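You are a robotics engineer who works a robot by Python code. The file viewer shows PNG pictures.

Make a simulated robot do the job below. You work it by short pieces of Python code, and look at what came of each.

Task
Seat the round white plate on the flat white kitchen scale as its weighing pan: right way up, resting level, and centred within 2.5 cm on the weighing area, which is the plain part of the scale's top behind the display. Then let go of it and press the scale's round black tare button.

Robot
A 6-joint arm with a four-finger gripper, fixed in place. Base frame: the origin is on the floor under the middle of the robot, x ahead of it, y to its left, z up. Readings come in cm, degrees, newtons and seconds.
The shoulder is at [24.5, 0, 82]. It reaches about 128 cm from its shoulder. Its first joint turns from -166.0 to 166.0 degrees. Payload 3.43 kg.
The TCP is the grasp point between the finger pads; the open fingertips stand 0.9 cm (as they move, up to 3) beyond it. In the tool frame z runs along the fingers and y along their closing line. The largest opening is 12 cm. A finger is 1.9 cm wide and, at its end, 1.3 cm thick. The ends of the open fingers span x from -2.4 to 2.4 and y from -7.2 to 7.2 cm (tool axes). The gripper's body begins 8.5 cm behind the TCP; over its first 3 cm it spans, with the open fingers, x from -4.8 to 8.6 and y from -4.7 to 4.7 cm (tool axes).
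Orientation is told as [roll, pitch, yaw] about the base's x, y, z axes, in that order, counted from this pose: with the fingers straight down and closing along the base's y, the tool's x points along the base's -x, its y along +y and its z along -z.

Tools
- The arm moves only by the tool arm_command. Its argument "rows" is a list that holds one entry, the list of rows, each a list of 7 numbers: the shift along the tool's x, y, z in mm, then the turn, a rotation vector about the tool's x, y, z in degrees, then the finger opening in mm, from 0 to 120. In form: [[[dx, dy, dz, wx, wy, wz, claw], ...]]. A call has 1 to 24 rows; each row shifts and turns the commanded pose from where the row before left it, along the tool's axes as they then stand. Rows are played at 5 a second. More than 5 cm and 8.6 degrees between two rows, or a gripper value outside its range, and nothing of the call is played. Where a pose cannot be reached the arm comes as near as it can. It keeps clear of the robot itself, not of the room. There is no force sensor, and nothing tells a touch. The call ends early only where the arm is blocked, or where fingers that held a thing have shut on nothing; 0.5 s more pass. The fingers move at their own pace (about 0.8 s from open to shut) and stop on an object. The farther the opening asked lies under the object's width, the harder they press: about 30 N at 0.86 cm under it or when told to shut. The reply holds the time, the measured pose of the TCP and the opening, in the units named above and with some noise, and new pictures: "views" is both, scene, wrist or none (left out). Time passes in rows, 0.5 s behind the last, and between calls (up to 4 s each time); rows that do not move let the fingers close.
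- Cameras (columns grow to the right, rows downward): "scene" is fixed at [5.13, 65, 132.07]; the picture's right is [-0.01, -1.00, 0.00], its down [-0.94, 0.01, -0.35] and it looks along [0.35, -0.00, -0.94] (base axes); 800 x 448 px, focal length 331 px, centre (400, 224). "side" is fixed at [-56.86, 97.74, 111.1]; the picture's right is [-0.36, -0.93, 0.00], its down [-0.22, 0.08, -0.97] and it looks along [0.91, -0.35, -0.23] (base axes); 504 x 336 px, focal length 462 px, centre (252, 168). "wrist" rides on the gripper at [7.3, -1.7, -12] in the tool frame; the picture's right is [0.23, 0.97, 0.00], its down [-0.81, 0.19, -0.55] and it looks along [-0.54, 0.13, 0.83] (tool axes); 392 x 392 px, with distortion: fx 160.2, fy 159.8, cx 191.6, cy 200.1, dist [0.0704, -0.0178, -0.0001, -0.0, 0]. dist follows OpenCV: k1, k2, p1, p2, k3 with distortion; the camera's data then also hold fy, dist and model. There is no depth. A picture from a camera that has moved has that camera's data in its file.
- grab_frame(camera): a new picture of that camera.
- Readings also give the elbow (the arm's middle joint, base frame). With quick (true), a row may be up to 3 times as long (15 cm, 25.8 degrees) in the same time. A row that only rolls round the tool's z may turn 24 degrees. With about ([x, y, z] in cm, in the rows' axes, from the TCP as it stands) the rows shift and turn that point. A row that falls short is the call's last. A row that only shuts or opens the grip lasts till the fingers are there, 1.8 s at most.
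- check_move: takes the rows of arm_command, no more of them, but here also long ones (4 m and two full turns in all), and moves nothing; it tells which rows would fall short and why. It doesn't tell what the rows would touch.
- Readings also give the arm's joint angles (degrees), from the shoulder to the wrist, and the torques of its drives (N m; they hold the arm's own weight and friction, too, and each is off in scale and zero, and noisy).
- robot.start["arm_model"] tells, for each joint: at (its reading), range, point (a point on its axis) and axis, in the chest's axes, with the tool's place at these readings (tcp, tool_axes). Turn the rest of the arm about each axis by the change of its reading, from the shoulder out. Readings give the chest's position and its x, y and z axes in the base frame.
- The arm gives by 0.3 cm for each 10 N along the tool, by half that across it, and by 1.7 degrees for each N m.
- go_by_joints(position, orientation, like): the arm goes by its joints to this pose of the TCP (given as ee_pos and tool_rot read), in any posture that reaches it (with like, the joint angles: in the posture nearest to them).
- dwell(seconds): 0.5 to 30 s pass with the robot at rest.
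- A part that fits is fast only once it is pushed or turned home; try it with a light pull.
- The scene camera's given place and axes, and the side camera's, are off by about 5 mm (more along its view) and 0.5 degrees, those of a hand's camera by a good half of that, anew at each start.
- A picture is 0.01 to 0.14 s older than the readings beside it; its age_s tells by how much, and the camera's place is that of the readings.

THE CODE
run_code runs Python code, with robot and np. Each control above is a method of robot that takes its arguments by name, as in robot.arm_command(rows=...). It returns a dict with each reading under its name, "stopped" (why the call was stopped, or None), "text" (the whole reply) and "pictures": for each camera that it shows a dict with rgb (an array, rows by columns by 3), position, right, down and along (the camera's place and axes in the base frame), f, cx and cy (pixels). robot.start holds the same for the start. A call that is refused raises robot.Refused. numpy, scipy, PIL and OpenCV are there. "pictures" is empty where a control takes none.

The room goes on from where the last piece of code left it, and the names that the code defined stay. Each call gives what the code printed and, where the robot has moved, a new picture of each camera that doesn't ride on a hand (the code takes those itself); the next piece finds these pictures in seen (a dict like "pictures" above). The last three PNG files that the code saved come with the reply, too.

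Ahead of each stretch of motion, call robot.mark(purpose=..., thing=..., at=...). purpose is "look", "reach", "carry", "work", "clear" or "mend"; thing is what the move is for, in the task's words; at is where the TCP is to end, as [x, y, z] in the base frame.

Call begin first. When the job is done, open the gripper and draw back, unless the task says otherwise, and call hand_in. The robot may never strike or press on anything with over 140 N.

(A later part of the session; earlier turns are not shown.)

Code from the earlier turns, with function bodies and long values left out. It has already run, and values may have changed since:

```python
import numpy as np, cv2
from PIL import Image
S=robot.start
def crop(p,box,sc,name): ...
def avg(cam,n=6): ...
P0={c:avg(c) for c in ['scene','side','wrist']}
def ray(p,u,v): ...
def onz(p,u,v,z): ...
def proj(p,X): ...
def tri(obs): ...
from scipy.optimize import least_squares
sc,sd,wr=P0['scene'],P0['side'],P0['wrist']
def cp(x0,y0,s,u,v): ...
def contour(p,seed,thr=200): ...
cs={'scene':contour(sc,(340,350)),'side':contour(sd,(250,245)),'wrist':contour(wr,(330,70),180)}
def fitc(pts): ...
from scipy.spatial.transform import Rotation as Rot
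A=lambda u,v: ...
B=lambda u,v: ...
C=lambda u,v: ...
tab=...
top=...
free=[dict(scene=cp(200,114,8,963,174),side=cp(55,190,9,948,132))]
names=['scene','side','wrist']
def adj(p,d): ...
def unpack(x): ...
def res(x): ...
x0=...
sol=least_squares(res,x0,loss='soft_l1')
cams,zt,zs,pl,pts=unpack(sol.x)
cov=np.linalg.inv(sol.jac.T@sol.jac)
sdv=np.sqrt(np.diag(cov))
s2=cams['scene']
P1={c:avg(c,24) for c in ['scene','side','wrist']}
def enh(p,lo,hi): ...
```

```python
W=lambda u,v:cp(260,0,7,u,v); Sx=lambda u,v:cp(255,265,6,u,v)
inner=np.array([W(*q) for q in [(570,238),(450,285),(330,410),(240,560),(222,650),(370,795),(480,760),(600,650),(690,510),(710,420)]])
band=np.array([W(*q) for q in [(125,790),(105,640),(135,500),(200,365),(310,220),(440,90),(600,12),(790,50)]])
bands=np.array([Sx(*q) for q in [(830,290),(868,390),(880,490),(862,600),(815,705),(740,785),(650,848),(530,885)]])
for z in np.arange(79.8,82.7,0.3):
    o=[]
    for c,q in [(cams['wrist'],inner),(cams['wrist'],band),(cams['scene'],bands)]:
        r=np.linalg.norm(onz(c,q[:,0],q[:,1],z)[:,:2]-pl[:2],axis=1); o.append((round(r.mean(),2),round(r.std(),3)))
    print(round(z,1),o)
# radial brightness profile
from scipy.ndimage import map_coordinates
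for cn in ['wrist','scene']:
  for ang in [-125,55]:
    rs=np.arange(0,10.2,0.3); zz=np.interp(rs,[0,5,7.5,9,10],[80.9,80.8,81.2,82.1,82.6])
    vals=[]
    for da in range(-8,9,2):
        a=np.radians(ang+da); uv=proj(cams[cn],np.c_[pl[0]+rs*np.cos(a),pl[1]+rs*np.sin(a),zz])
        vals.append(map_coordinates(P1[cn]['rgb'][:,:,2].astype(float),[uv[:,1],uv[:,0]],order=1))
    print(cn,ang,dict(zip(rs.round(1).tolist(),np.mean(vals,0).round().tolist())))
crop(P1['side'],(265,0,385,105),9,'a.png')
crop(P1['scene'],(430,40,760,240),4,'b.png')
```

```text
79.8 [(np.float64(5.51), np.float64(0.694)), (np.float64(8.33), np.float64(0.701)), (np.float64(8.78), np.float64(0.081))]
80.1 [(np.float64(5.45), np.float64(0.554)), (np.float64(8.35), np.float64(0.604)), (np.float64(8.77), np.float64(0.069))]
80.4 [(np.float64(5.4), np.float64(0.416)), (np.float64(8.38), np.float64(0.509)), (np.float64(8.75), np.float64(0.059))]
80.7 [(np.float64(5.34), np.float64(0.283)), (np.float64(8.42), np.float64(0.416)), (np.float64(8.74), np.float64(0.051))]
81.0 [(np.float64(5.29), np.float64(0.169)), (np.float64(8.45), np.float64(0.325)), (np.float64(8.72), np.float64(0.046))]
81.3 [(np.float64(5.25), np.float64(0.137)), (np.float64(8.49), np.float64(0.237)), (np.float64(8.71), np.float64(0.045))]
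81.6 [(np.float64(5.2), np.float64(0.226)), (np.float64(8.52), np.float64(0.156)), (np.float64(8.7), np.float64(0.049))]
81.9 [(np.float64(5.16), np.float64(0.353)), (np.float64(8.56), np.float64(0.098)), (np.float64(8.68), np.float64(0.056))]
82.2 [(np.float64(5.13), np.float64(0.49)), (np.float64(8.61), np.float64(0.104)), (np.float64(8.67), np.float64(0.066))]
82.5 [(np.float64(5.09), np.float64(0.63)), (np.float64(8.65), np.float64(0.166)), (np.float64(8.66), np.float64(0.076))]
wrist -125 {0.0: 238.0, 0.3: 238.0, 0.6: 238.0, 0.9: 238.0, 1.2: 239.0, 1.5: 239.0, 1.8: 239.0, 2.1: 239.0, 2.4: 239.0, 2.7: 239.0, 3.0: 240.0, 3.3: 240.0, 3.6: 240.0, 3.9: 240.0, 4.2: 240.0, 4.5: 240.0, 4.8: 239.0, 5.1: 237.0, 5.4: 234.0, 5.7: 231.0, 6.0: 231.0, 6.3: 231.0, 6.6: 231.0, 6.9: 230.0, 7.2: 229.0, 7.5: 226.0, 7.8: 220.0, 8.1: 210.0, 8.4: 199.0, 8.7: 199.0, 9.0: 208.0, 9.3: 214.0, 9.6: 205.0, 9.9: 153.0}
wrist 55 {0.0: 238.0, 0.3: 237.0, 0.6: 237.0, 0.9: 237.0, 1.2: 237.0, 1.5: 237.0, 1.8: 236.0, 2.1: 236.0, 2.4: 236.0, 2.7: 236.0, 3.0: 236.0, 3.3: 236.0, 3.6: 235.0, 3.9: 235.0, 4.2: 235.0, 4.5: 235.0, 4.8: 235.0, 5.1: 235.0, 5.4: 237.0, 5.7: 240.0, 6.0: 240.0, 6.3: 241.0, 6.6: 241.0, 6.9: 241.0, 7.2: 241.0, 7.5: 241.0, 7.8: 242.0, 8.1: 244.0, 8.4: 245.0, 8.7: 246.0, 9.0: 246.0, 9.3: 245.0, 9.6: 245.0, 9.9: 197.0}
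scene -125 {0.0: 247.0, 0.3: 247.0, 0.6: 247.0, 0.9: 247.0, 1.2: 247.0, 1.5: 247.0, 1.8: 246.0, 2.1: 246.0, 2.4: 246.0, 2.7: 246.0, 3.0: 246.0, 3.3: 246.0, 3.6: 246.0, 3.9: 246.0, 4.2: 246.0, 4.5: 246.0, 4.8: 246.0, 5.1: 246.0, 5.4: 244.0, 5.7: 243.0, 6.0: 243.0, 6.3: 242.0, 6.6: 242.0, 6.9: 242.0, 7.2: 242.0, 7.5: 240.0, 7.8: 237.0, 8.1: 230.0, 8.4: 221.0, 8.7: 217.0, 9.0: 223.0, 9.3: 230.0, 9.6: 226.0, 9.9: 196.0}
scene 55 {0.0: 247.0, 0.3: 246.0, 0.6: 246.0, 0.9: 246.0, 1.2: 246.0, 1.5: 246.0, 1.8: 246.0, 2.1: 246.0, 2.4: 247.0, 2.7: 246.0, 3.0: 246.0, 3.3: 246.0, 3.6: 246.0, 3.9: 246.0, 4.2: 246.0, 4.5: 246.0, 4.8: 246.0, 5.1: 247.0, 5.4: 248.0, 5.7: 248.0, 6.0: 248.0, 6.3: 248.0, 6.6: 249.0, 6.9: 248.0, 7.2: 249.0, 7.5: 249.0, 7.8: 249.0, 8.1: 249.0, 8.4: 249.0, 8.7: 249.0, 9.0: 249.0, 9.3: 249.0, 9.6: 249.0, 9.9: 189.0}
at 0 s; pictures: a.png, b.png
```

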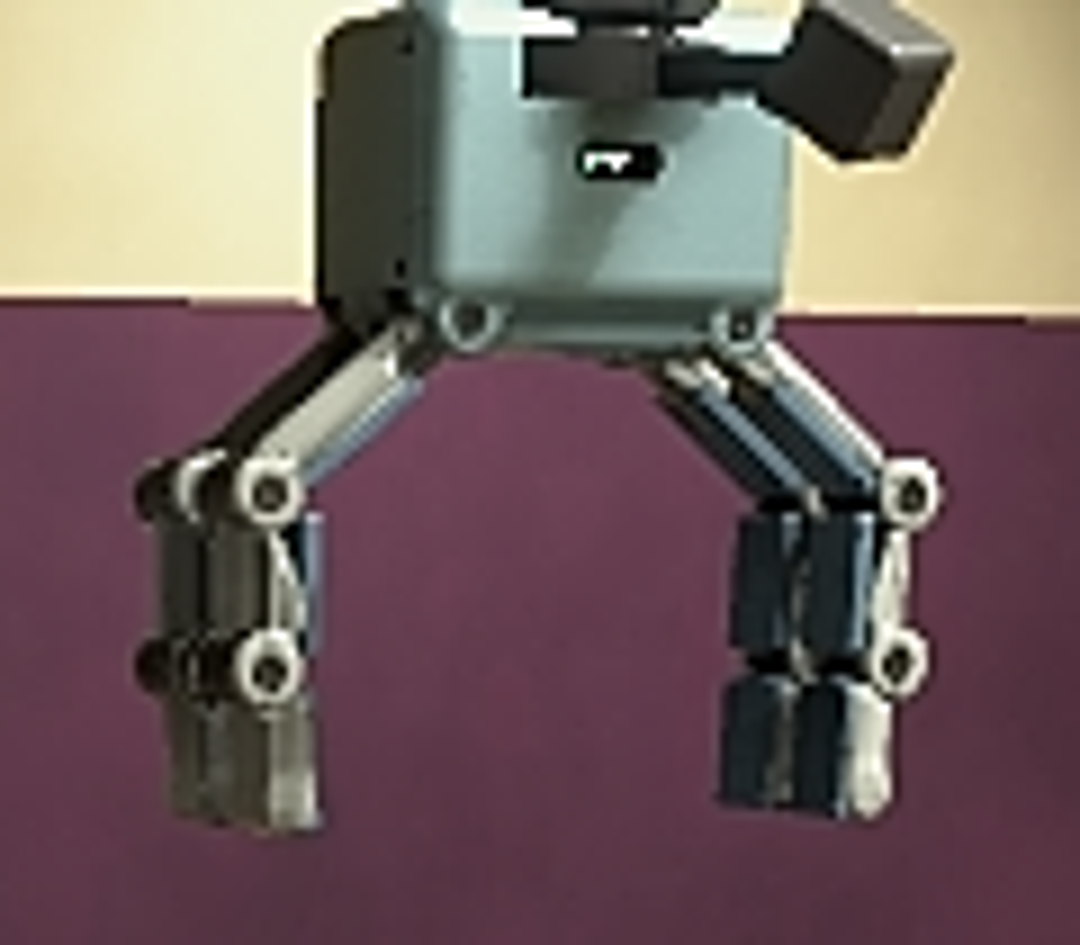

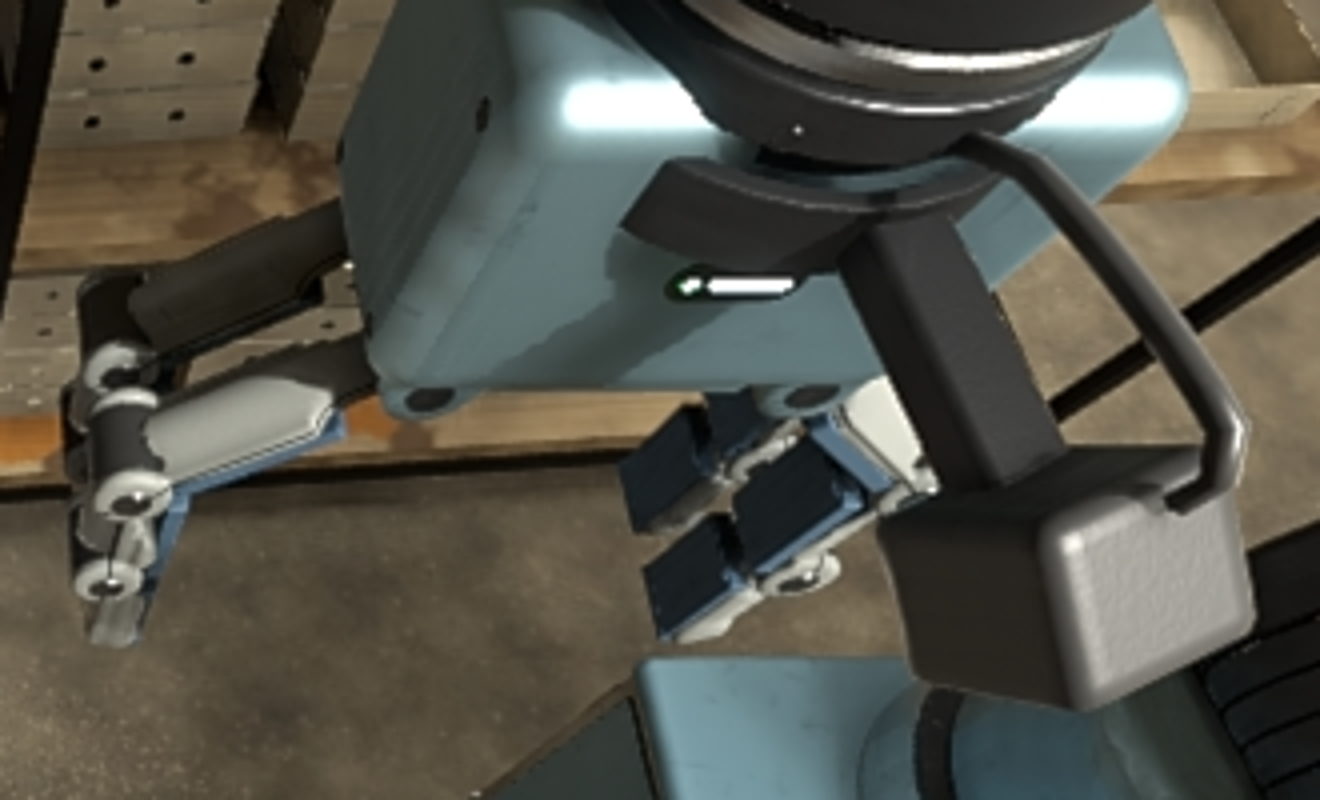

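```python
R0=np.diag([-1.,1,-1])
def Rof(rpy): return Rot.from_euler('xyz',rpy,degrees=True).as_matrix()@R0
def rpyof(R): return Rot.from_matrix(R@R0).as_euler('xyz',degrees=True)
def state(n=6):
    rs=[robot.grab_frame(camera='side') for _ in range(n)]
    return np.mean([r['ee_pos'] for r in rs],0), Rot.from_matrix([Rof(r['tool_rot']) for r in rs]).mean().as_matrix()
def rows_from(p,R,poses):
    rows=[]
    for q,Q,o in poses:
        rows.append([*(R.T@(q-p)*10),*Rot.from_matrix(R.T@Q).as_rotvec(degrees=True),o]); p,R=q,Q
    return [[round(float(v),3) for v in r] for r in rows]
def slerp(Ra,Rb,s): return Ra@Rot.from_rotvec(s*Rot.from_matrix(Ra.T@Rb).as_rotvec()).as_matrix()
def bez(P,t):
    P=[np.array(p,float) for p in P]
    while len(P)>1: P=[(1-t)*a+t*b for a,b in zip(P,P[1:])]
    return P[0]
def ease(n,a=0.25,b=0.35):
    t=(np.arange(n)+0.5)/n; v=np.minimum(1,np.minimum(t/a,(1-t)/b)); return np.cumsum(v)/v.sum()
def path(P,Ra,Rb,oa,ob,n,r0=0,r1=1,a=0.25,b=0.35):
    ts=np.linspace(0,1,300); X=np.array([bez(P,t) for t in ts]); L=np.r_[0,np.cumsum(np.linalg.norm(np.diff(X,axis=0),axis=1))]; L/=L[-1]
    out=[]
    for s in ease(n,a,b):
        u=np.clip((s-r0)/(r1-r0),0,1)
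        out.append((bez(P,np.interp(s,L,ts)),slerp(Ra,Rb,u),oa+(ob-oa)*u))
    return out
def info(rows):
    r=np.array(rows); print('n',len(r),'max mm',np.linalg.norm(r[:,:3],axis=1).max().round(1),'max deg',np.linalg.norm(r[:,3:6],axis=1).max().round(1))
g=robot.grab_frame(camera='side'); print(g.keys()); print(g['text'])
p,R=np.array(S['ee_pos']),Rof(S['tool_rot'])
az=60; Rg=Rof([67,0,az-90]); u=np.array([np.cos(np.radians(az)),np.sin(np.radians(az)),0])
pg=np.r_[pl[:2],82.3]-9.95*u
pre=pg-6*Rg[:,2]
poses=path([p,p+[-10,0,-5],pre-9*Rg[:,2],pre],R,Rg,120,40,15,r1=0.95)
rows1=rows_from(p,R,poses); info(rows1); print(pre)
print(robot.check_move(rows=[rows1])['text'])
Rp=Rof([67,0,-90])
print(robot.check_move(rows=[rows_from(p,R,[(pre,Rg,40),(pg,Rg,40),(pg+[0,0,7],Rg,0),(np.array([27,91.5,86]),Rp,0),(np.array([27,91.5,79.3]),Rp,0),(np.array([22,91.5,81.3]),Rp,0)])])['text'])
```

```text
dict_keys(['stopped', 'text', 'taken', 'pictures'])
taken
n 15 max mm 32.4 max deg 7.3
[-2.38636361 60.47305021 84.64438677]
every row is in reach
would fall short: row 4, 5, 6 (row 4: joint 6 at its end (1 is at the shoulder); short by 26.7 cm and 44.0 degrees; another posture of the arm reaches the last pose)
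at 0 s; pictures: scene, side
```

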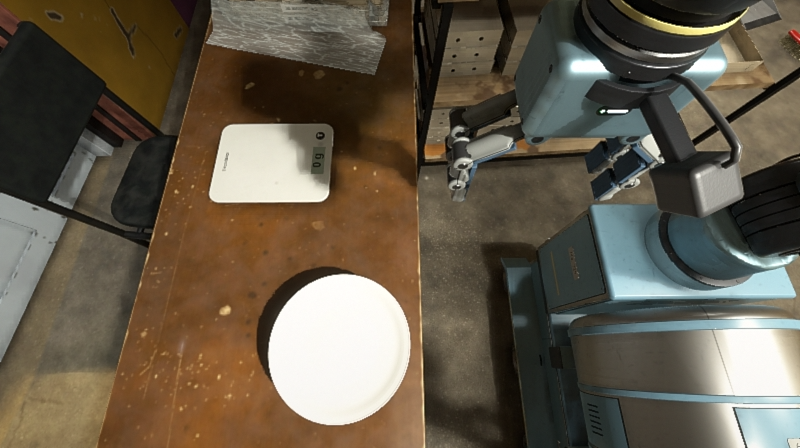

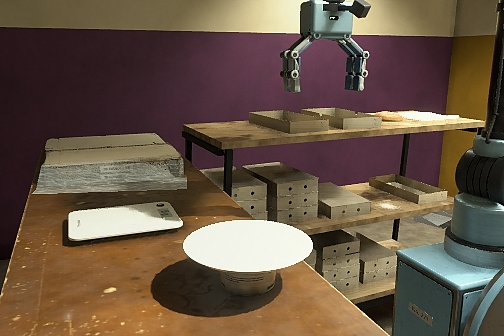

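```python
M=S['arm_model']; Cx=np.array(S['chest axes']).T; Cp=np.array(S['chest position'])
ax=np.array(M['axis']); pt=np.array(M['point']); q0=np.array(M['at'])
h=np.cross(ax[4],ax[0]); h/=np.linalg.norm(h); print(h)
ax[1]=h; ax[3]=h
def fk(q):
    p=np.array(M['tcp']); R=np.array(M['tool_axes']).T; pts=pt.copy()
    for i in [6,5,4,3,1,0]:
        Q=Rot.from_rotvec(ax[i]/np.linalg.norm(ax[i])*np.radians(q[i]-q0[i])).as_matrix()
        p=pt[i]+Q@(p-pt[i]); R=Q@R; pts[i+1:]=pt[i]+(pts[i+1:]-pt[i])@Q.T
    return Cp+Cx@p, Cx@R, Cp+pts@Cx.T
def ik(p,R,q):
    idx=[0,1,3,4,5,6]
    def f(x):
        qq=q.copy(); qq[idx]=x; a,b,_=fk(qq); return np.r_[a-p,Rot.from_matrix(R.T@b).as_rotvec(degrees=True)*0.5]
    s=least_squares(f,q[idx],method='lm'); qq=q.copy(); qq[idx]=s.x; return qq,np.linalg.norm(s.fun)
def track(keys,q,p,R,n=12):
    for P,Q in keys:
        qs=[]
        for s in np.linspace(0,1,n+1)[1:]:
            q,e=ik(p+(P-p)*s,slerp(R,Q,s),q); qs.append(q)
        print('   ',np.round(P,1),q.round(0),round(e,2),'absmax',np.abs(qs).max(0)[4:].round(0)); p,R=P,Q
    return q
def Rz(a): return Rot.from_euler('z',a,degrees=True).as_matrix()
def hand(az,pitch=23,flip=False): return Rof([90-pitch,0,az-90])@(Rz(180) if flip else np.eye(3))
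def U(az): return np.array([np.cos(np.radians(az)),np.sin(np.radians(az)),0])
for az,az2,flip in [(60,0,False),(60,0,True),(30,0,True),(10,0,True),(150,180,False),(180,180,False),(90,90,False)]:
    print(az,az2,flip,'turn',np.degrees(Rot.from_matrix(R.T@hand(az,23,flip)).magnitude()).round())
    Rg=hand(az,23,flip); pg=np.r_[pl[:2],82.3]-9.95*U(az); Rp=hand(az2,23,flip); pp=np.array([38.2,91.3,79.3])-11.1*U(az2)
    track([(pg-6*Rg[:,2],Rg),(pg,Rg),(pp+[0,0,7],Rp),(pp,Rp)],q0.copy(),p,R)
```

```text
[-0.9921823  -0.12410642 -0.01311053]
60 0 False turn 73.0
    [-2.4 60.5 84.6] [-133.   17.    0.  113.  -81.   63.  213.] 0.0 absmax [ 81.  83. 213.]
    [ 0.4 65.3 82.3] [-127.   21.    0.  111.  -86.   59.  215.] 0.0 absmax [ 86.  62. 215.]
    [27.1 91.3 86.3] [-102.   56.    0.   50.  -65.   96.  197.] 0.0 absmax [ 83.  96. 214.]
    [27.1 91.3 79.3] [-102.   59.    0.   52.  -64.   93.  202.] 0.0 absmax [ 65.  95. 202.]
60 0 True turn 155.0
    [-2.4 60.5 84.6] [-133.   17.    0.  113.  -81.   63.   33.] 0.0 absmax [81. 90. 90.]
    [ 0.4 65.3 82.3] [-127.   21.    0.  111.  -86.   59.   35.] 0.0 absmax [86. 62. 35.]
    [27.1 91.3 86.3] [-102.   56.    0.   50.  -65.   96.   17.] 0.0 absmax [83. 96. 34.]
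    [27.1 91.3 79.3] [-102.   59.    0.   52.  -64.   93.   22.] 0.0 absmax [65. 95. 22.]
30 0 True turn 131.0
    [-8.  66.1 84.6] [-133.   36.    0.   85.  -64.   90.   32.] 0.0 absmax [64. 98. 91.]
    [-3.3 68.9 82.3] [-129.   36.    0.   88.  -66.   85.   33.] 0.0 absmax [66. 89. 33.]
    [27.1 91.3 86.3] [-102.   56.    0.   50.  -65.   96.   17.] 0.0 absmax [66. 96. 32.]
    [27.1 91.3 79.3] [-102.   59.    0.   52.  -64.   93.   22.] 0.0 absmax [65. 95. 22.]
10 0 True turn 115.0
    [-9.9 71.2 84.6] [-130.   49.    0.   63.  -57.  107.   32.] 0.0 absmax [ 57. 109.  92.]
    [-4.4 72.1 82.3] [-127.   47.    0.   69.  -57.  102.   34.] 0.0 absmax [ 57. 107.  34.]
    [27.1 91.3 86.3] [-102.   56.    0.   50.  -65.   96.   17.] 0.0 absmax [ 65. 102.  33.]
    [27.1 91.3 79.3] [-102.   59.    0.   52.  -64.   93.   22.] 0.0 absmax [65. 95. 22.]
150 180 False turn 87.0
    [18.8 66.1 84.6] [-76.  18.   0. 112.  81.  64. -33.] 0.0 absmax [81. 83. 89.]
    [14.  68.9 82.3] [-81.  22.   0. 111.  85.  60. -35.] 0.0 absmax [85. 63. 35.]
    [49.3 91.3 86.3] [-63.  78.   0.   8.  67. 117.  -6.] 0.0 absmax [ 81. 117.  33.]
    [49.3 91.3 79.3] [-63.  78.   0.  16.  64. 114. -13.] 0.0 absmax [ 67. 117.  13.]
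180 180 False turn 108.0
    [20.8 73.9 84.6] [-76.  37.   0.  84.  63.  91. -32.] 0.0 absmax [63. 91. 86.]
    [15.3 73.9 82.3] [-80.  37.   0.  87.  65.  86. -33.] 0.0 absmax [65. 90. 33.]
    [49.3 91.3 86.3] [-63.  78.   0.   8.  67. 117.  -6.] 0.0 absmax [ 67. 117.  32.]
    [49.3 91.3 79.3] [-63.  78.   0.  16.  64. 114. -13.] 0.0 absmax [ 67. 117.  13.]
90 90 False turn 67.0
    [ 5.4 58.4 84.6] [-118.    2.    0.  132. -121.   30.  226.] 0.0 absmax [121.  82. 226.]
    [ 5.4 63.9 82.3] [-115.   10.    0.  127. -129.   30.  233.] 0.0 absmax [129.  30. 233.]
    [38.2 80.2 86.3] [ -77.   19.    0.  108. -226.   17.  309.] 0.0 absmax [226.  27. 309.]
    [38.2 80.2 79.3] [ -77.   25.    0.  110. -213.   23.  296.] 0.0 absmax [224.  23. 308.]
at 0 s; pictures: none, as the robot has not moved
```

```python
az=25; Rg=hand(az,23,True); pg=np.r_[pl[:2],82.3]-9.95*U(az); pre=pg-6*Rg[:,2]
Rp=hand(0,23,True); pp=np.array([27.1,91.3,79.3])
poses=path([p,p+[-14,2,-3],pre-9*Rg[:,2]+[0,0,3],pre],R,Rg,120,40,21,r1=0.98,a=0.2,b=0.28)
rows1=rows_from(p,R,poses); info(rows1); print(pre, rpyof(Rg))
print(robot.check_move(rows=[rows1])['text'])
q=q0.copy()
for P,Q,o in poses:
    q,e=ik(P,Q,q); j=fk(q)[2]; tips=[P+Q@[sx*2.4,sy*(o/20+1.3),3] for sx in(-1,1) for sy in (-1,1)]
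    print(P.round(1),q.round(0),'wrist',j[5].round(0),'elbow',j[3].round(0),'tipz',round(min(t[2] for t in tips),1),'tipr',round(min(np.linalg.norm(t[:2]-pl[:2]) for t in tips),1))
Rb=hand(0,80,True)
print(robot.check_move(rows=[rows_from(p,R,[(pre,Rg,40),(pg,Rg,40),(pg+[0,0,7],Rg,0),(pp+[0,0,7],Rp,0),(pp,Rp,0),(pp-5*Rp[:,2],Rp,0),(np.array([43.8,79,88]),Rb,0),(np.array([43.8,79,80]),Rb,0)])])['text'])
```

```text
n 21 max mm 26.4 max deg 8.1
[-8.67317584 67.33390183 84.64438677] [-6.70000000e+01  1.27222187e-14  1.15000000e+02]
every row is in reach
[ 19.1  53.4 105.5] [-96.  -0.   0.  92.  -0.  90.  95.] wrist [ 19.  54. 130.] elbow [ 24.  -0. 132.] tipz 102.4 tipr 17.4
[ 18.2  53.6 105.3] [-97.   0.   0.  92.  -2.  91.  94.] wrist [ 17.  54. 130.] elbow [ 24.   0. 132.] tipz 102.0 tipr 16.8
[ 16.7  53.8 104.9] [-100.    2.    0.   91.   -4.   92.   93.] wrist [ 15.  55. 129.] elbow [ 24.   2. 132.] tipz 101.3 tipr 15.9
[ 14.6  54.2 104.3] [-103.    4.    0.   90.   -7.   94.   91.] wrist [ 11.  56. 128.] elbow [ 24.   3. 132.] tipz 100.3 tipr 15.0
[ 12.2  54.8 103.5] [-107.    7.    0.   88.  -11.   97.   88.] wrist [  7.  57. 127.] elbow [ 23.   6. 131.] tipz 99.0 tipr 14.4
[  9.8  55.4 102.6] [-111.   10.    0.   86.  -15.   99.   85.] wrist [  2.  58. 126.] elbow [ 21.   8. 131.] tipz 97.7 tipr 13.1
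[  7.4  56.1 101.6] [-114.   13.    0.   85.  -18.  101.   82.] wrist [ -2.  59. 124.] elbow [ 20.  10. 131.] tipz 96.4 tipr 12.0
[  5.1  56.8 100.6] [-117.   16.    0.   83.  -22.  102.   78.] wrist [ -6.  60. 122.] elbow [ 18.  12. 130.] tipz 95.1 tipr 11.4
[ 2.8 57.6 99.5] [-120.   19.    0.   81.  -26.  104.   74.] wrist [-10.  60. 120.] elbow [ 16.  14. 129.] tipz 93.8 tipr 11.4
[ 0.6 58.4 98.4] [-123.   22.    0.   80.  -30.  105.   69.] wrist [-14.  60. 117.] elbow [ 14.  15. 128.] tipz 92.4 tipr 11.7
[-1.6 59.3 97.1] [-125.   25.    0.   78.  -34.  105.   64.] wrist [-18.  60. 115.] elbow [ 12.  17. 127.] tipz 91.1 tipr 12.4
[-3.6 60.2 95.8] [-127.   27.    0.   77.  -38.  106.   59.] wrist [-21.  60. 112.] elbow [ 10.  18. 126.] tipz 89.8 tipr 13.2
[-5.6 61.2 94.3] [-129.   30.    0.   76.  -42.  105.   54.] wrist [-24.  60. 110.] elbow [  9.  19. 125.] tipz 88.5 tipr 12.7
[-7.4 62.3 92.7] [-131.   33.    0.   76.  -46.  105.   49.] wrist [-27.  59. 107.] elbow [  7.  20. 124.] tipz 87.1 tipr 12.4
[-8.9 63.5 91. ] [-132.   35.    0.   75.  -50.  103.   44.] wrist [-29.  59. 104.] elbow [  5.  21. 123.] tipz 85.6 tipr 12.6
[-10.   64.7  89.1] [-133.   37.    0.   75.  -54.  101.   39.] wrist [-30.  58. 101.] elbow [  4.  22. 122.] tipz 84.1 tipr 13.0
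[-10.2  65.8  87.4] [-133.   38.    0.   77.  -57.   99.   36.] wrist [-31.  58.  98.] elbow [  3.  23. 121.] tipz 82.7 tipr 13.1
[-9.8 66.5 86.1] [-133.   39.    0.   78.  -59.   96.   33.] wrist [-30.  58.  96.] elbow [  3.  23. 121.] tipz 81.7 tipr 12.8
[-9.3 67.  85.2] [-133.   39.    0.   80.  -61.   95.   32.] wrist [-30.  58.  95.] elbow [  3.  23. 121.] tipz 81.0 tipr 12.3
[-8.8 67.3 84.8] [-133.   39.    0.   80.  -61.   94.   32.] wrist [-29.  58.  94.] elbow [  3.  23. 121.] tipz 80.6 tipr 11.8
[-8.7 67.3 84.6] [-133.   39.    0.   80.  -62.   94.   32.] wrist [-29.  58.  94.] elbow [  3.  23. 121.] tipz 80.4 tipr 11.7
every row is in reach
at 0 s; pictures: scene, side
```

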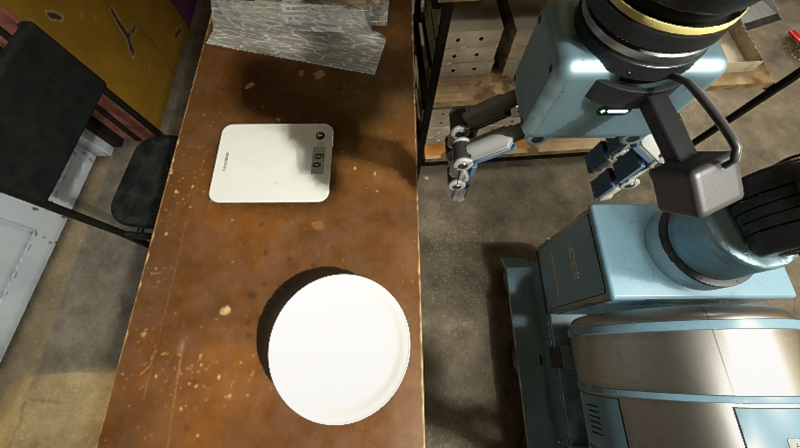

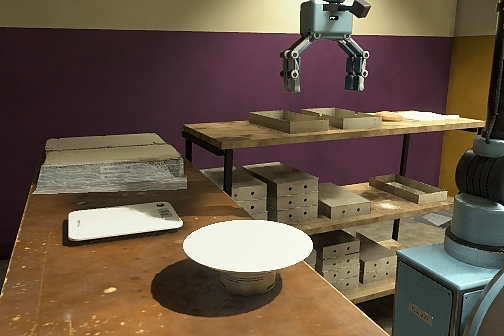

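```python
robot.mark(purpose='reach',thing='round white plate',at=pg.round(1).tolist())
r=robot.arm_command(rows=[rows1],views='wrist'); print(r['text'])
cmd=(pre.copy(),Rg.copy())
P2={c:avg(c,8) for c in ['scene','side','wrist']}
crop(P2['wrist'],(0,0,392,392),3,'a.png')
print({a:b for a,b in P2['wrist'].items() if a!='rgb'})
```

```text
time_s: 5.2
ee_pos: [-8.81, 67.3, 84.79]
tool_rot: [-66.8, -0.2, 115.1]
opening: 3.93
joint angles: [-133.4, 41.8, 0.0, 124.7, -66.5, 107.0, 7.1]
joint torques: [0.78, -42.62, -0.76, -14.98, -1.61, 0.33, -0.04]
elbow: [1.6, 24.24, 119.13]
joints allow a turn about the tool's z of: [160.0, -180.0]
chest position: [25.44, 0.04, 81.6]
chest axes: [[0.9999, 0.0, -0.0131], [0.0, 1.0, -0.0001], [0.0131, 0.0001, 0.9999]]
{'position': array([-14.98,  56.3 ,  90.97]), 'right': array([-0.2501, -0.3684, -0.8954]), 'down': array([-0.8726,  0.4866,  0.0436]), 'along': array([ 0.4196,  0.7922, -0.4432]), 'f': 160.2, 'cx': 191.6, 'cy': 200.1, 'fy': 159.8, 'dist': array([ 0.0704, -0.0178, -0.0001, -0.    ,  0.    ]), 'model': 'radial', 'age_s': 0.041}
at 5 s; pictures: scene, side, a.png
```

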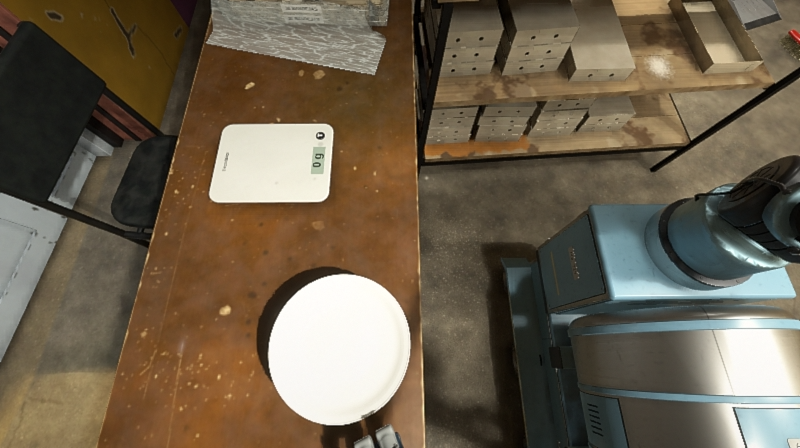

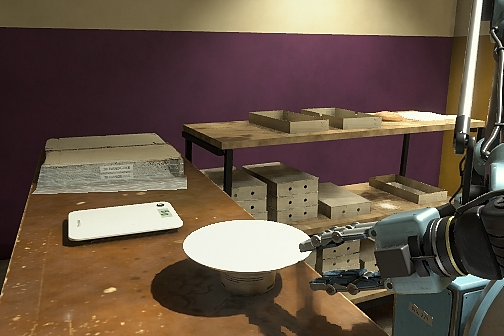

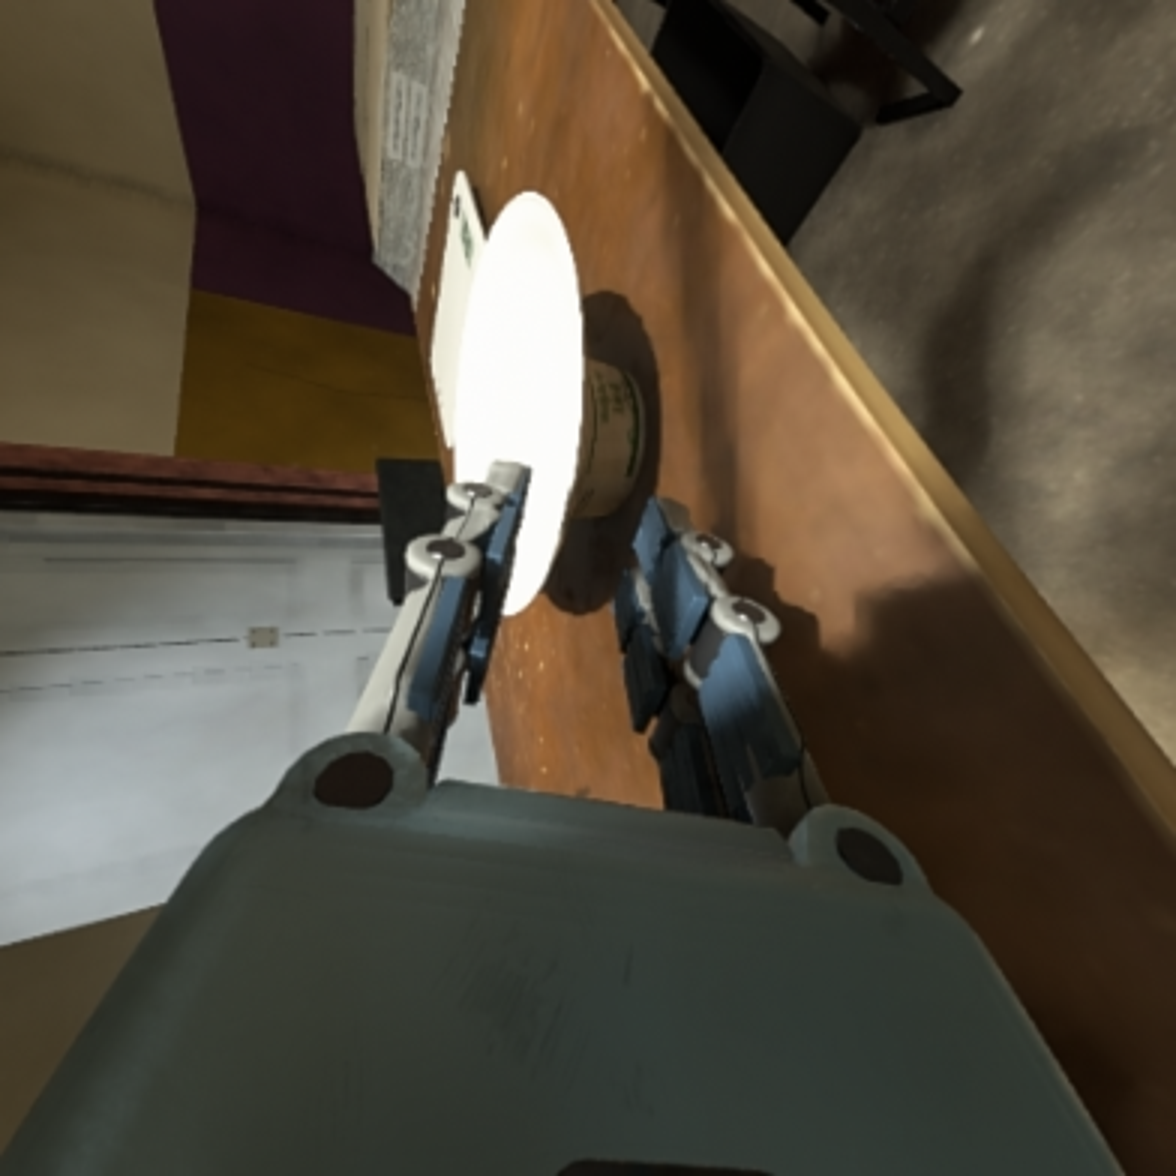

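```python
p2,R2=np.array(r['ee_pos']),Rof(r['tool_rot'])
def overlay(p,box,s,name,sets,img=None):
    im=np.array(Image.fromarray(p['rgb'] if img is None else img).crop(box).resize((int((box[2]-box[0])*s),int((box[3]-box[1])*s)),Image.BICUBIC))
    for X,col in sets:
        for uv in proj(p,X): cv2.circle(im,(int((uv[0]+.5-box[0])*s),int((uv[1]+.5-box[1])*s)),2,col,-1)
    Image.fromarray(im).save(name)
def circ(c,r,n=90): a=np.linspace(0,2*np.pi,n,endpoint=False); return np.array(c)+r*np.c_[np.cos(a),np.sin(a),0*a]
tips=np.array([p2+R2@[x,y,3] for x in(-2.4,-.5,.5,2.4) for y in(-1.965,1.965)])
rim=circ(pl[:3],pl[3])
overlay(P2['wrist'],(120,50,280,250),6,'a.png',[(rim,(255,0,0)),(tips,(0,255,0))])
overlay(cams['side'],(270,205,400,310),9,'b.png',[(rim,(255,0,0)),(tips,(0,255,0))],P2['side']['rgb'])
overlay(cams['scene'],(320,390,420,448),10,'c.png',[(rim,(255,0,0)),(tips,(0,255,0))],P2['scene']['rgb'])
```

```text
at 5 s; pictures: a.png, b.png, c.png
```

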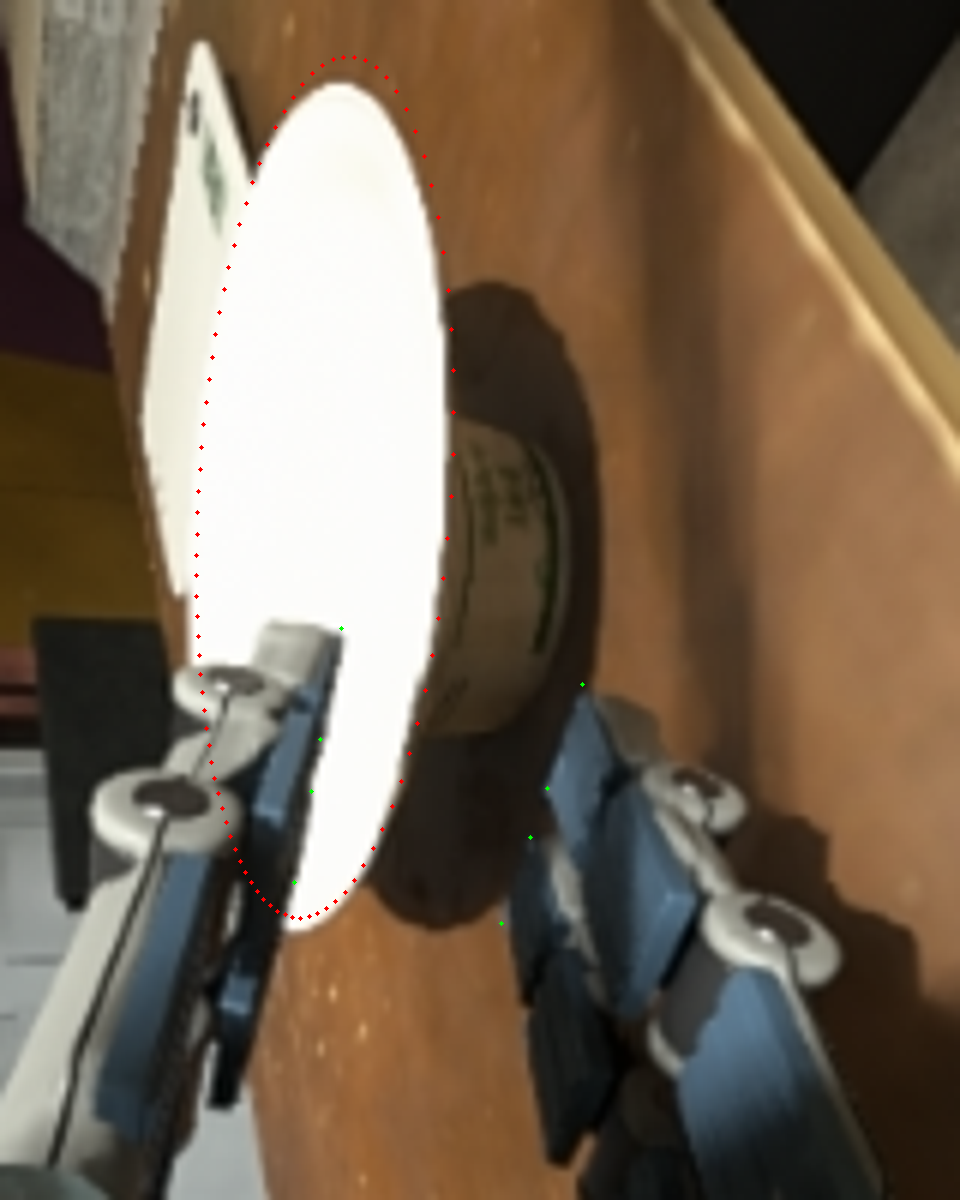

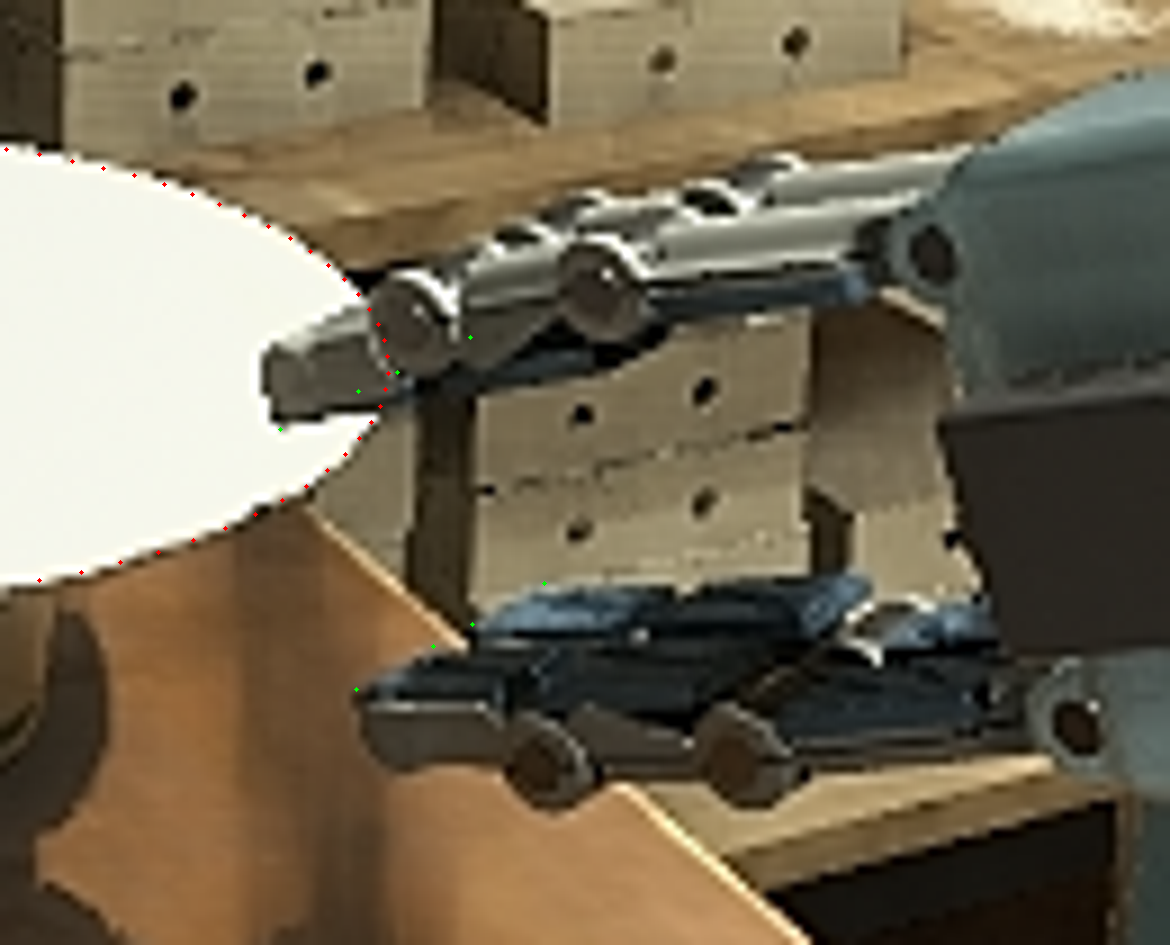

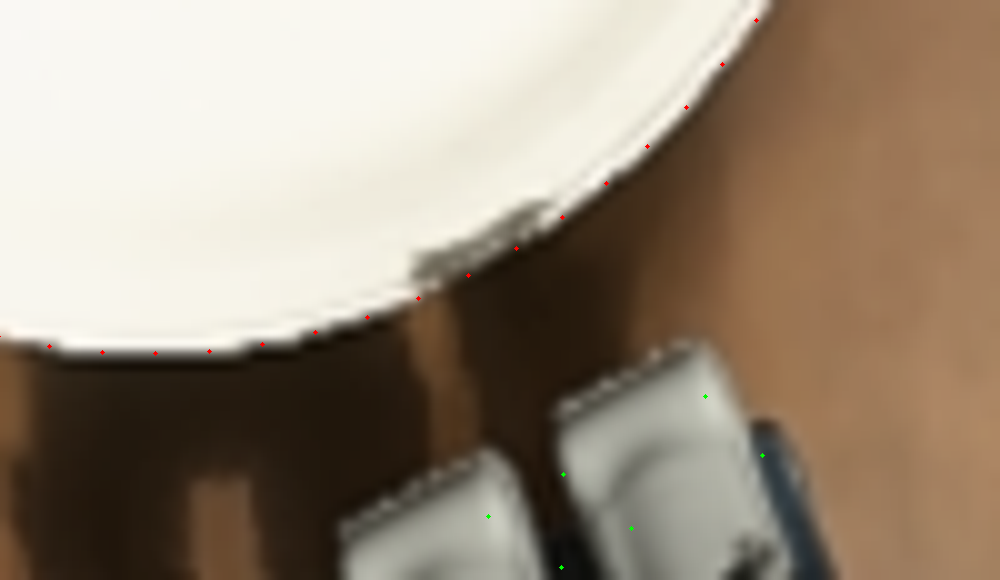

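```python
def edgepts(p,img,c,rr,angs,thr=None,span=7):
    g=img.astype(float).min(2); out=[]
    for a in np.radians(angs):
        X=np.array(c)+rr*np.array([np.cos(a),np.sin(a),0]); e=proj(p,X)[0]; t=proj(p,X+0.01*np.array([-np.sin(a),np.cos(a),0]))[0]-e; t/=np.linalg.norm(t); n=np.array([t[1],-t[0]])
        if n@(e-proj(p,np.array(c))[0])<0: n=-n
        s=np.arange(-span,span,0.1); L=e+s[:,None]*n; v=map_coordinates(g,[L[:,1],L[:,0]],order=1)
        if v[:8].mean()<215 or v[-15:].mean()>130: continue
        th=(v[:8].mean()+v[-15:].mean())/2+15; k=np.argmax(v<th); out.append(L[k])
    return np.array(out)
w2=P2['wrist']; c2=edgepts(w2,w2['rgb'],pl[:3],pl[3],np.arange(0,360,4))
c2=c2[~((c2[:,1]>152)&(c2[:,0]<177-(c2[:,1]-152)*0.13))]; print(len(c2))
Rt0=Rof(S['tool_rot'])
def adjw(p,Rt,d): return adj(p,np.r_[Rt@d[:3],Rt@d[3:]])
def circres(cam,c,pl):
    Q=onz(cam,c[:,0],c[:,1],pl[2]); E=proj(cam,circ(pl[:3],pl[3],720)); T=np.roll(E,-1,0)-np.roll(E,1,0); T/=np.linalg.norm(T,axis=1,keepdims=True)
    k=np.argmin(((c[:,None]-E[None])**2).sum(2),1); d=c-E[k]; return d[:,0]*T[k,1]-d[:,1]*T[k,0]
Wq=lambda u,v:cp(120,50,6,u,v); Bq=lambda u,v:cp(270,205,9,u,v); Cq=lambda u,v:cp(320,390,10,u,v)
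def res2(x):
    r=list(res(x[:-1])); cams,zt,zs,pl,pts=unpack(x); tz=x[-1]
    d=np.r_[Rt0.T@x[12:15],Rt0.T@x[15:18]]; cw=adjw(w2,R2,d)
    r+=list(circres(cw,c2,pl)/1.2)
    T=lambda *a:p2+R2@np.array(a)
    for cam,X,uv,s in [(cw,pts[-1],Wq(194,113),.6),(cw,T(2.4,-1.965,tz),Wq(342,632),1.2),(cw,T(2.4,1.965,tz),Wq(583,692),1.2),
       (cams['side'],T(-2.4,-1.965,tz),Bq(277,426),1),(cams['side'],T(-2.4,1.965,tz),Bq(352,698),1),
       (cams['scene'],T(2.4,1.965,tz),Cq(775,418),1.2),(cams['scene'],T(1.45,-2.7,tz),Cq(630,368),1.2),(cams['scene'],T(-1.45,-2.7,tz),Cq(415,483),1.2)]:
        r+=list((proj(cam,X)[0]-uv)/s)
    r.append((tz-3)/0.05)
    return np.array(r)
sol2=least_squares(res2,np.r_[sol.x,3],loss='soft_l1',diff_step=None)
cams,zt,zs,pl,pts=unpack(sol2.x); dw=np.r_[Rt0.T@sol2.x[12:15],Rt0.T@sol2.x[15:18]]
sdv=np.sqrt(np.diag(np.linalg.inv(sol2.jac.T@sol2.jac)))
print(sol2.x[:18].reshape(3,6).round(2)); print(zt,zs,pl,sdv[18:24].round(2),pts[-1],sol2.x[-1]); print(res2(sol2.x)[-17-len(c2):].round(1))
s2=cams['scene']
for nm,uv in dict(far_edge1=(260,80),far_edge2=(1000,75),near1=(150,712),near2=(950,707),back1=(175,155),back2=(73,630),front1=(1072,140),front2=(1035,620),d1=(906,264),d3=(888,478)).items():
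    print(nm,onz(s2,*cp(200,114,8,*uv),zs).round(2))
overlay(adjw(w2,R2,dw),(120,50,280,250),6,'a.png',[(circ(pl[:3],pl[3]),(255,0,0)),(tips,(0,255,0)),(circ([pl[0],pl[1],zt],4.0),(0,255,255))])
```

```text
46
[[-0.7   0.4   0.33 -0.01  0.1  -0.26]
 [-0.22 -0.05 -0.34 -0.06  0.46 -0.36]
 [-0.13 -0.05  0.23  0.2   0.16  0.22]]
75.88668158749607 77.71206619557478 [ 4.92219438 73.93766585 82.79075479  9.9615648 ] [0.12 0.15 0.08 0.08 0.08 0.04] [43.25240548 80.61228485 77.83247048] 3.003633488849309
[-3.5 -3.1 -2.7 -0.4  0.3  0.4  0.2  0.2  0.2 -0.   0.1  0.2  0.2  0.2
  0.7  0.6  0.6 -0.3 -0.3 -0.2 -0.5 -0.2 -0.3 -0.2 -0.2 -0.4 -0.3 -0.4
 -0.3 -0.3 -0.2 -0.2 -0.1 -0.   0.2  0.3  0.1  0.1  0.1  0.3  0.2  0.3
  0.2  0.2  0.  -0.  -0.5 -0.1 -0.4  0.2 -1.  -0.4 -0.3  0.4 -0.2 -1.
 -0.6 -0.5  0.   0.8 -0.4  1.2  0.1]
far_edge1 [[46.27 98.27 77.71]]
far_edge2 [[46.24 79.93 77.71]]
near1 [[29.15 97.91 77.71]]
near2 [[29.09 79.88 77.71]]
back1 [[44.08 99.98 77.71]]
back2 [[ 31.22 100.03  77.71]]
front1 [[44.3  78.03 77.71]]
front2 [[31.24 78.11 77.71]]
d1 [[40.78 81.82 77.71]]
d3 [[34.95 81.77 77.71]]
at 5 s; pictures: a.png
```

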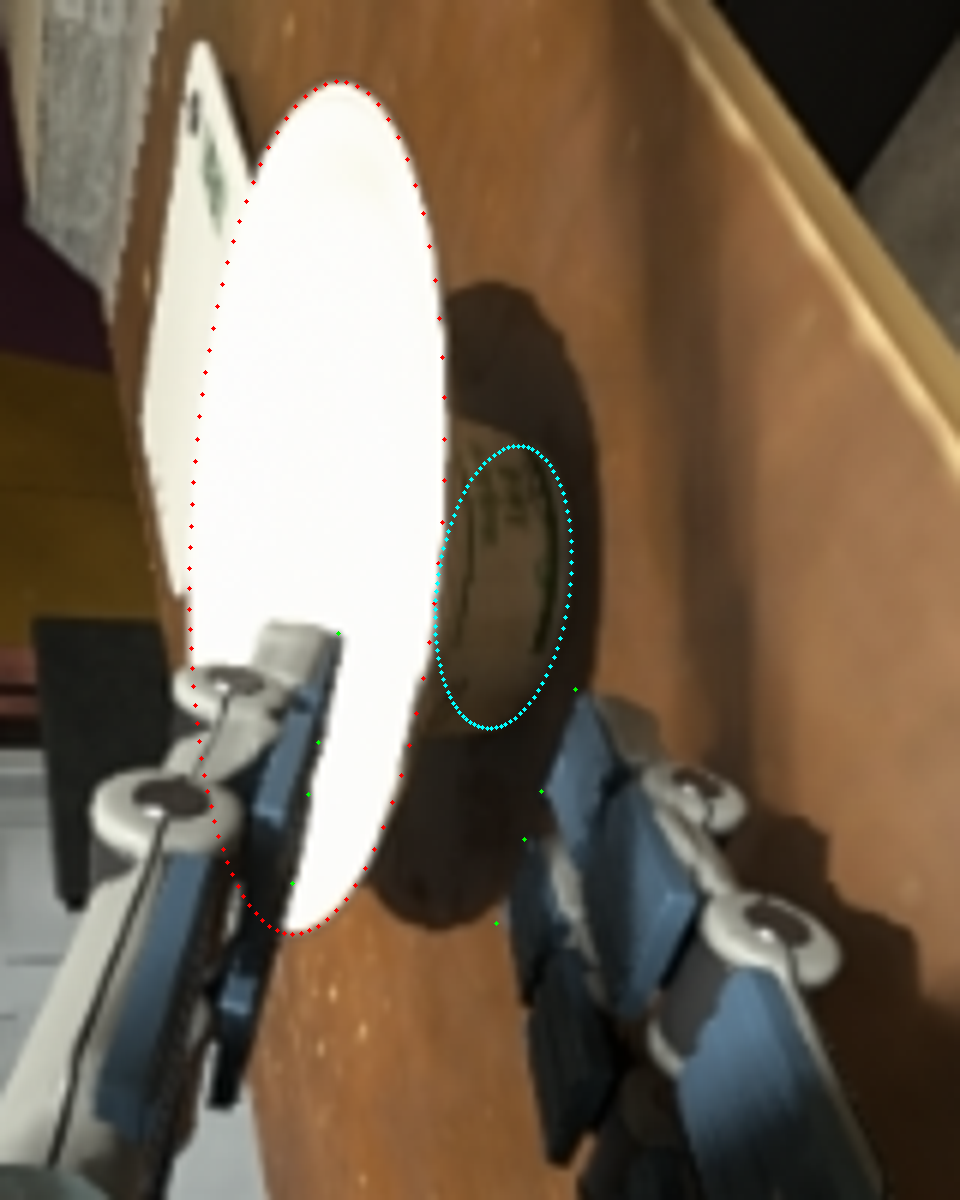

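```python
pg=np.r_[pl[:2],82.6]-9.85*U(az)
robot.mark(purpose='reach',thing='round white plate',at=pg.round(1).tolist())
poses=path([p2,pg],R2,Rg,40,26,6)+[(pg,Rg,18),(pg,Rg,0)]
rows=rows_from(p2,R2,poses); info(rows)
r=robot.arm_command(rows=[rows]); print(r['text'])
p3,R3=np.array(r['ee_pos']),Rof(r['tool_rot']); tq3=r['joint torques']
P3={c:avg(c,6) for c in ['scene','side','wrist']}
rim=circ(pl[:3],pl[3])
overlay(adjw(P3['wrist'],R3,dw),(110,20,290,260),5,'a.png',[(rim,(255,0,0))])
overlay(cams['side'],(170,200,370,310),6,'b.png',[(rim,(255,0,0))],P3['side']['rgb'])
```

```text
n 8 max mm 13.6 max deg 0.1
time_s: 7.4
ee_pos: [-3.92, 69.79, 82.64]
tool_rot: [-67.9, 0.1, 115.0]
opening: 0.58
joint angles: [-129.7, 42.4, 0.0, 128.1, -67.9, 103.8, 5.2]
joint torques: [-1.11, -39.49, -0.72, -12.38, -0.15, 0.22, 0.04]
elbow: [3.27, 25.54, 118.83]
joints allow a turn about the tool's z of: [160.0, -170.0]
chest position: [25.44, 0.03, 81.6]
chest axes: [[0.9999, 0.0, -0.0131], [0.0, 1.0, 0.0], [0.0131, 0.0, 0.9999]]
at 7 s; pictures: scene, side, a.png, b.png
```

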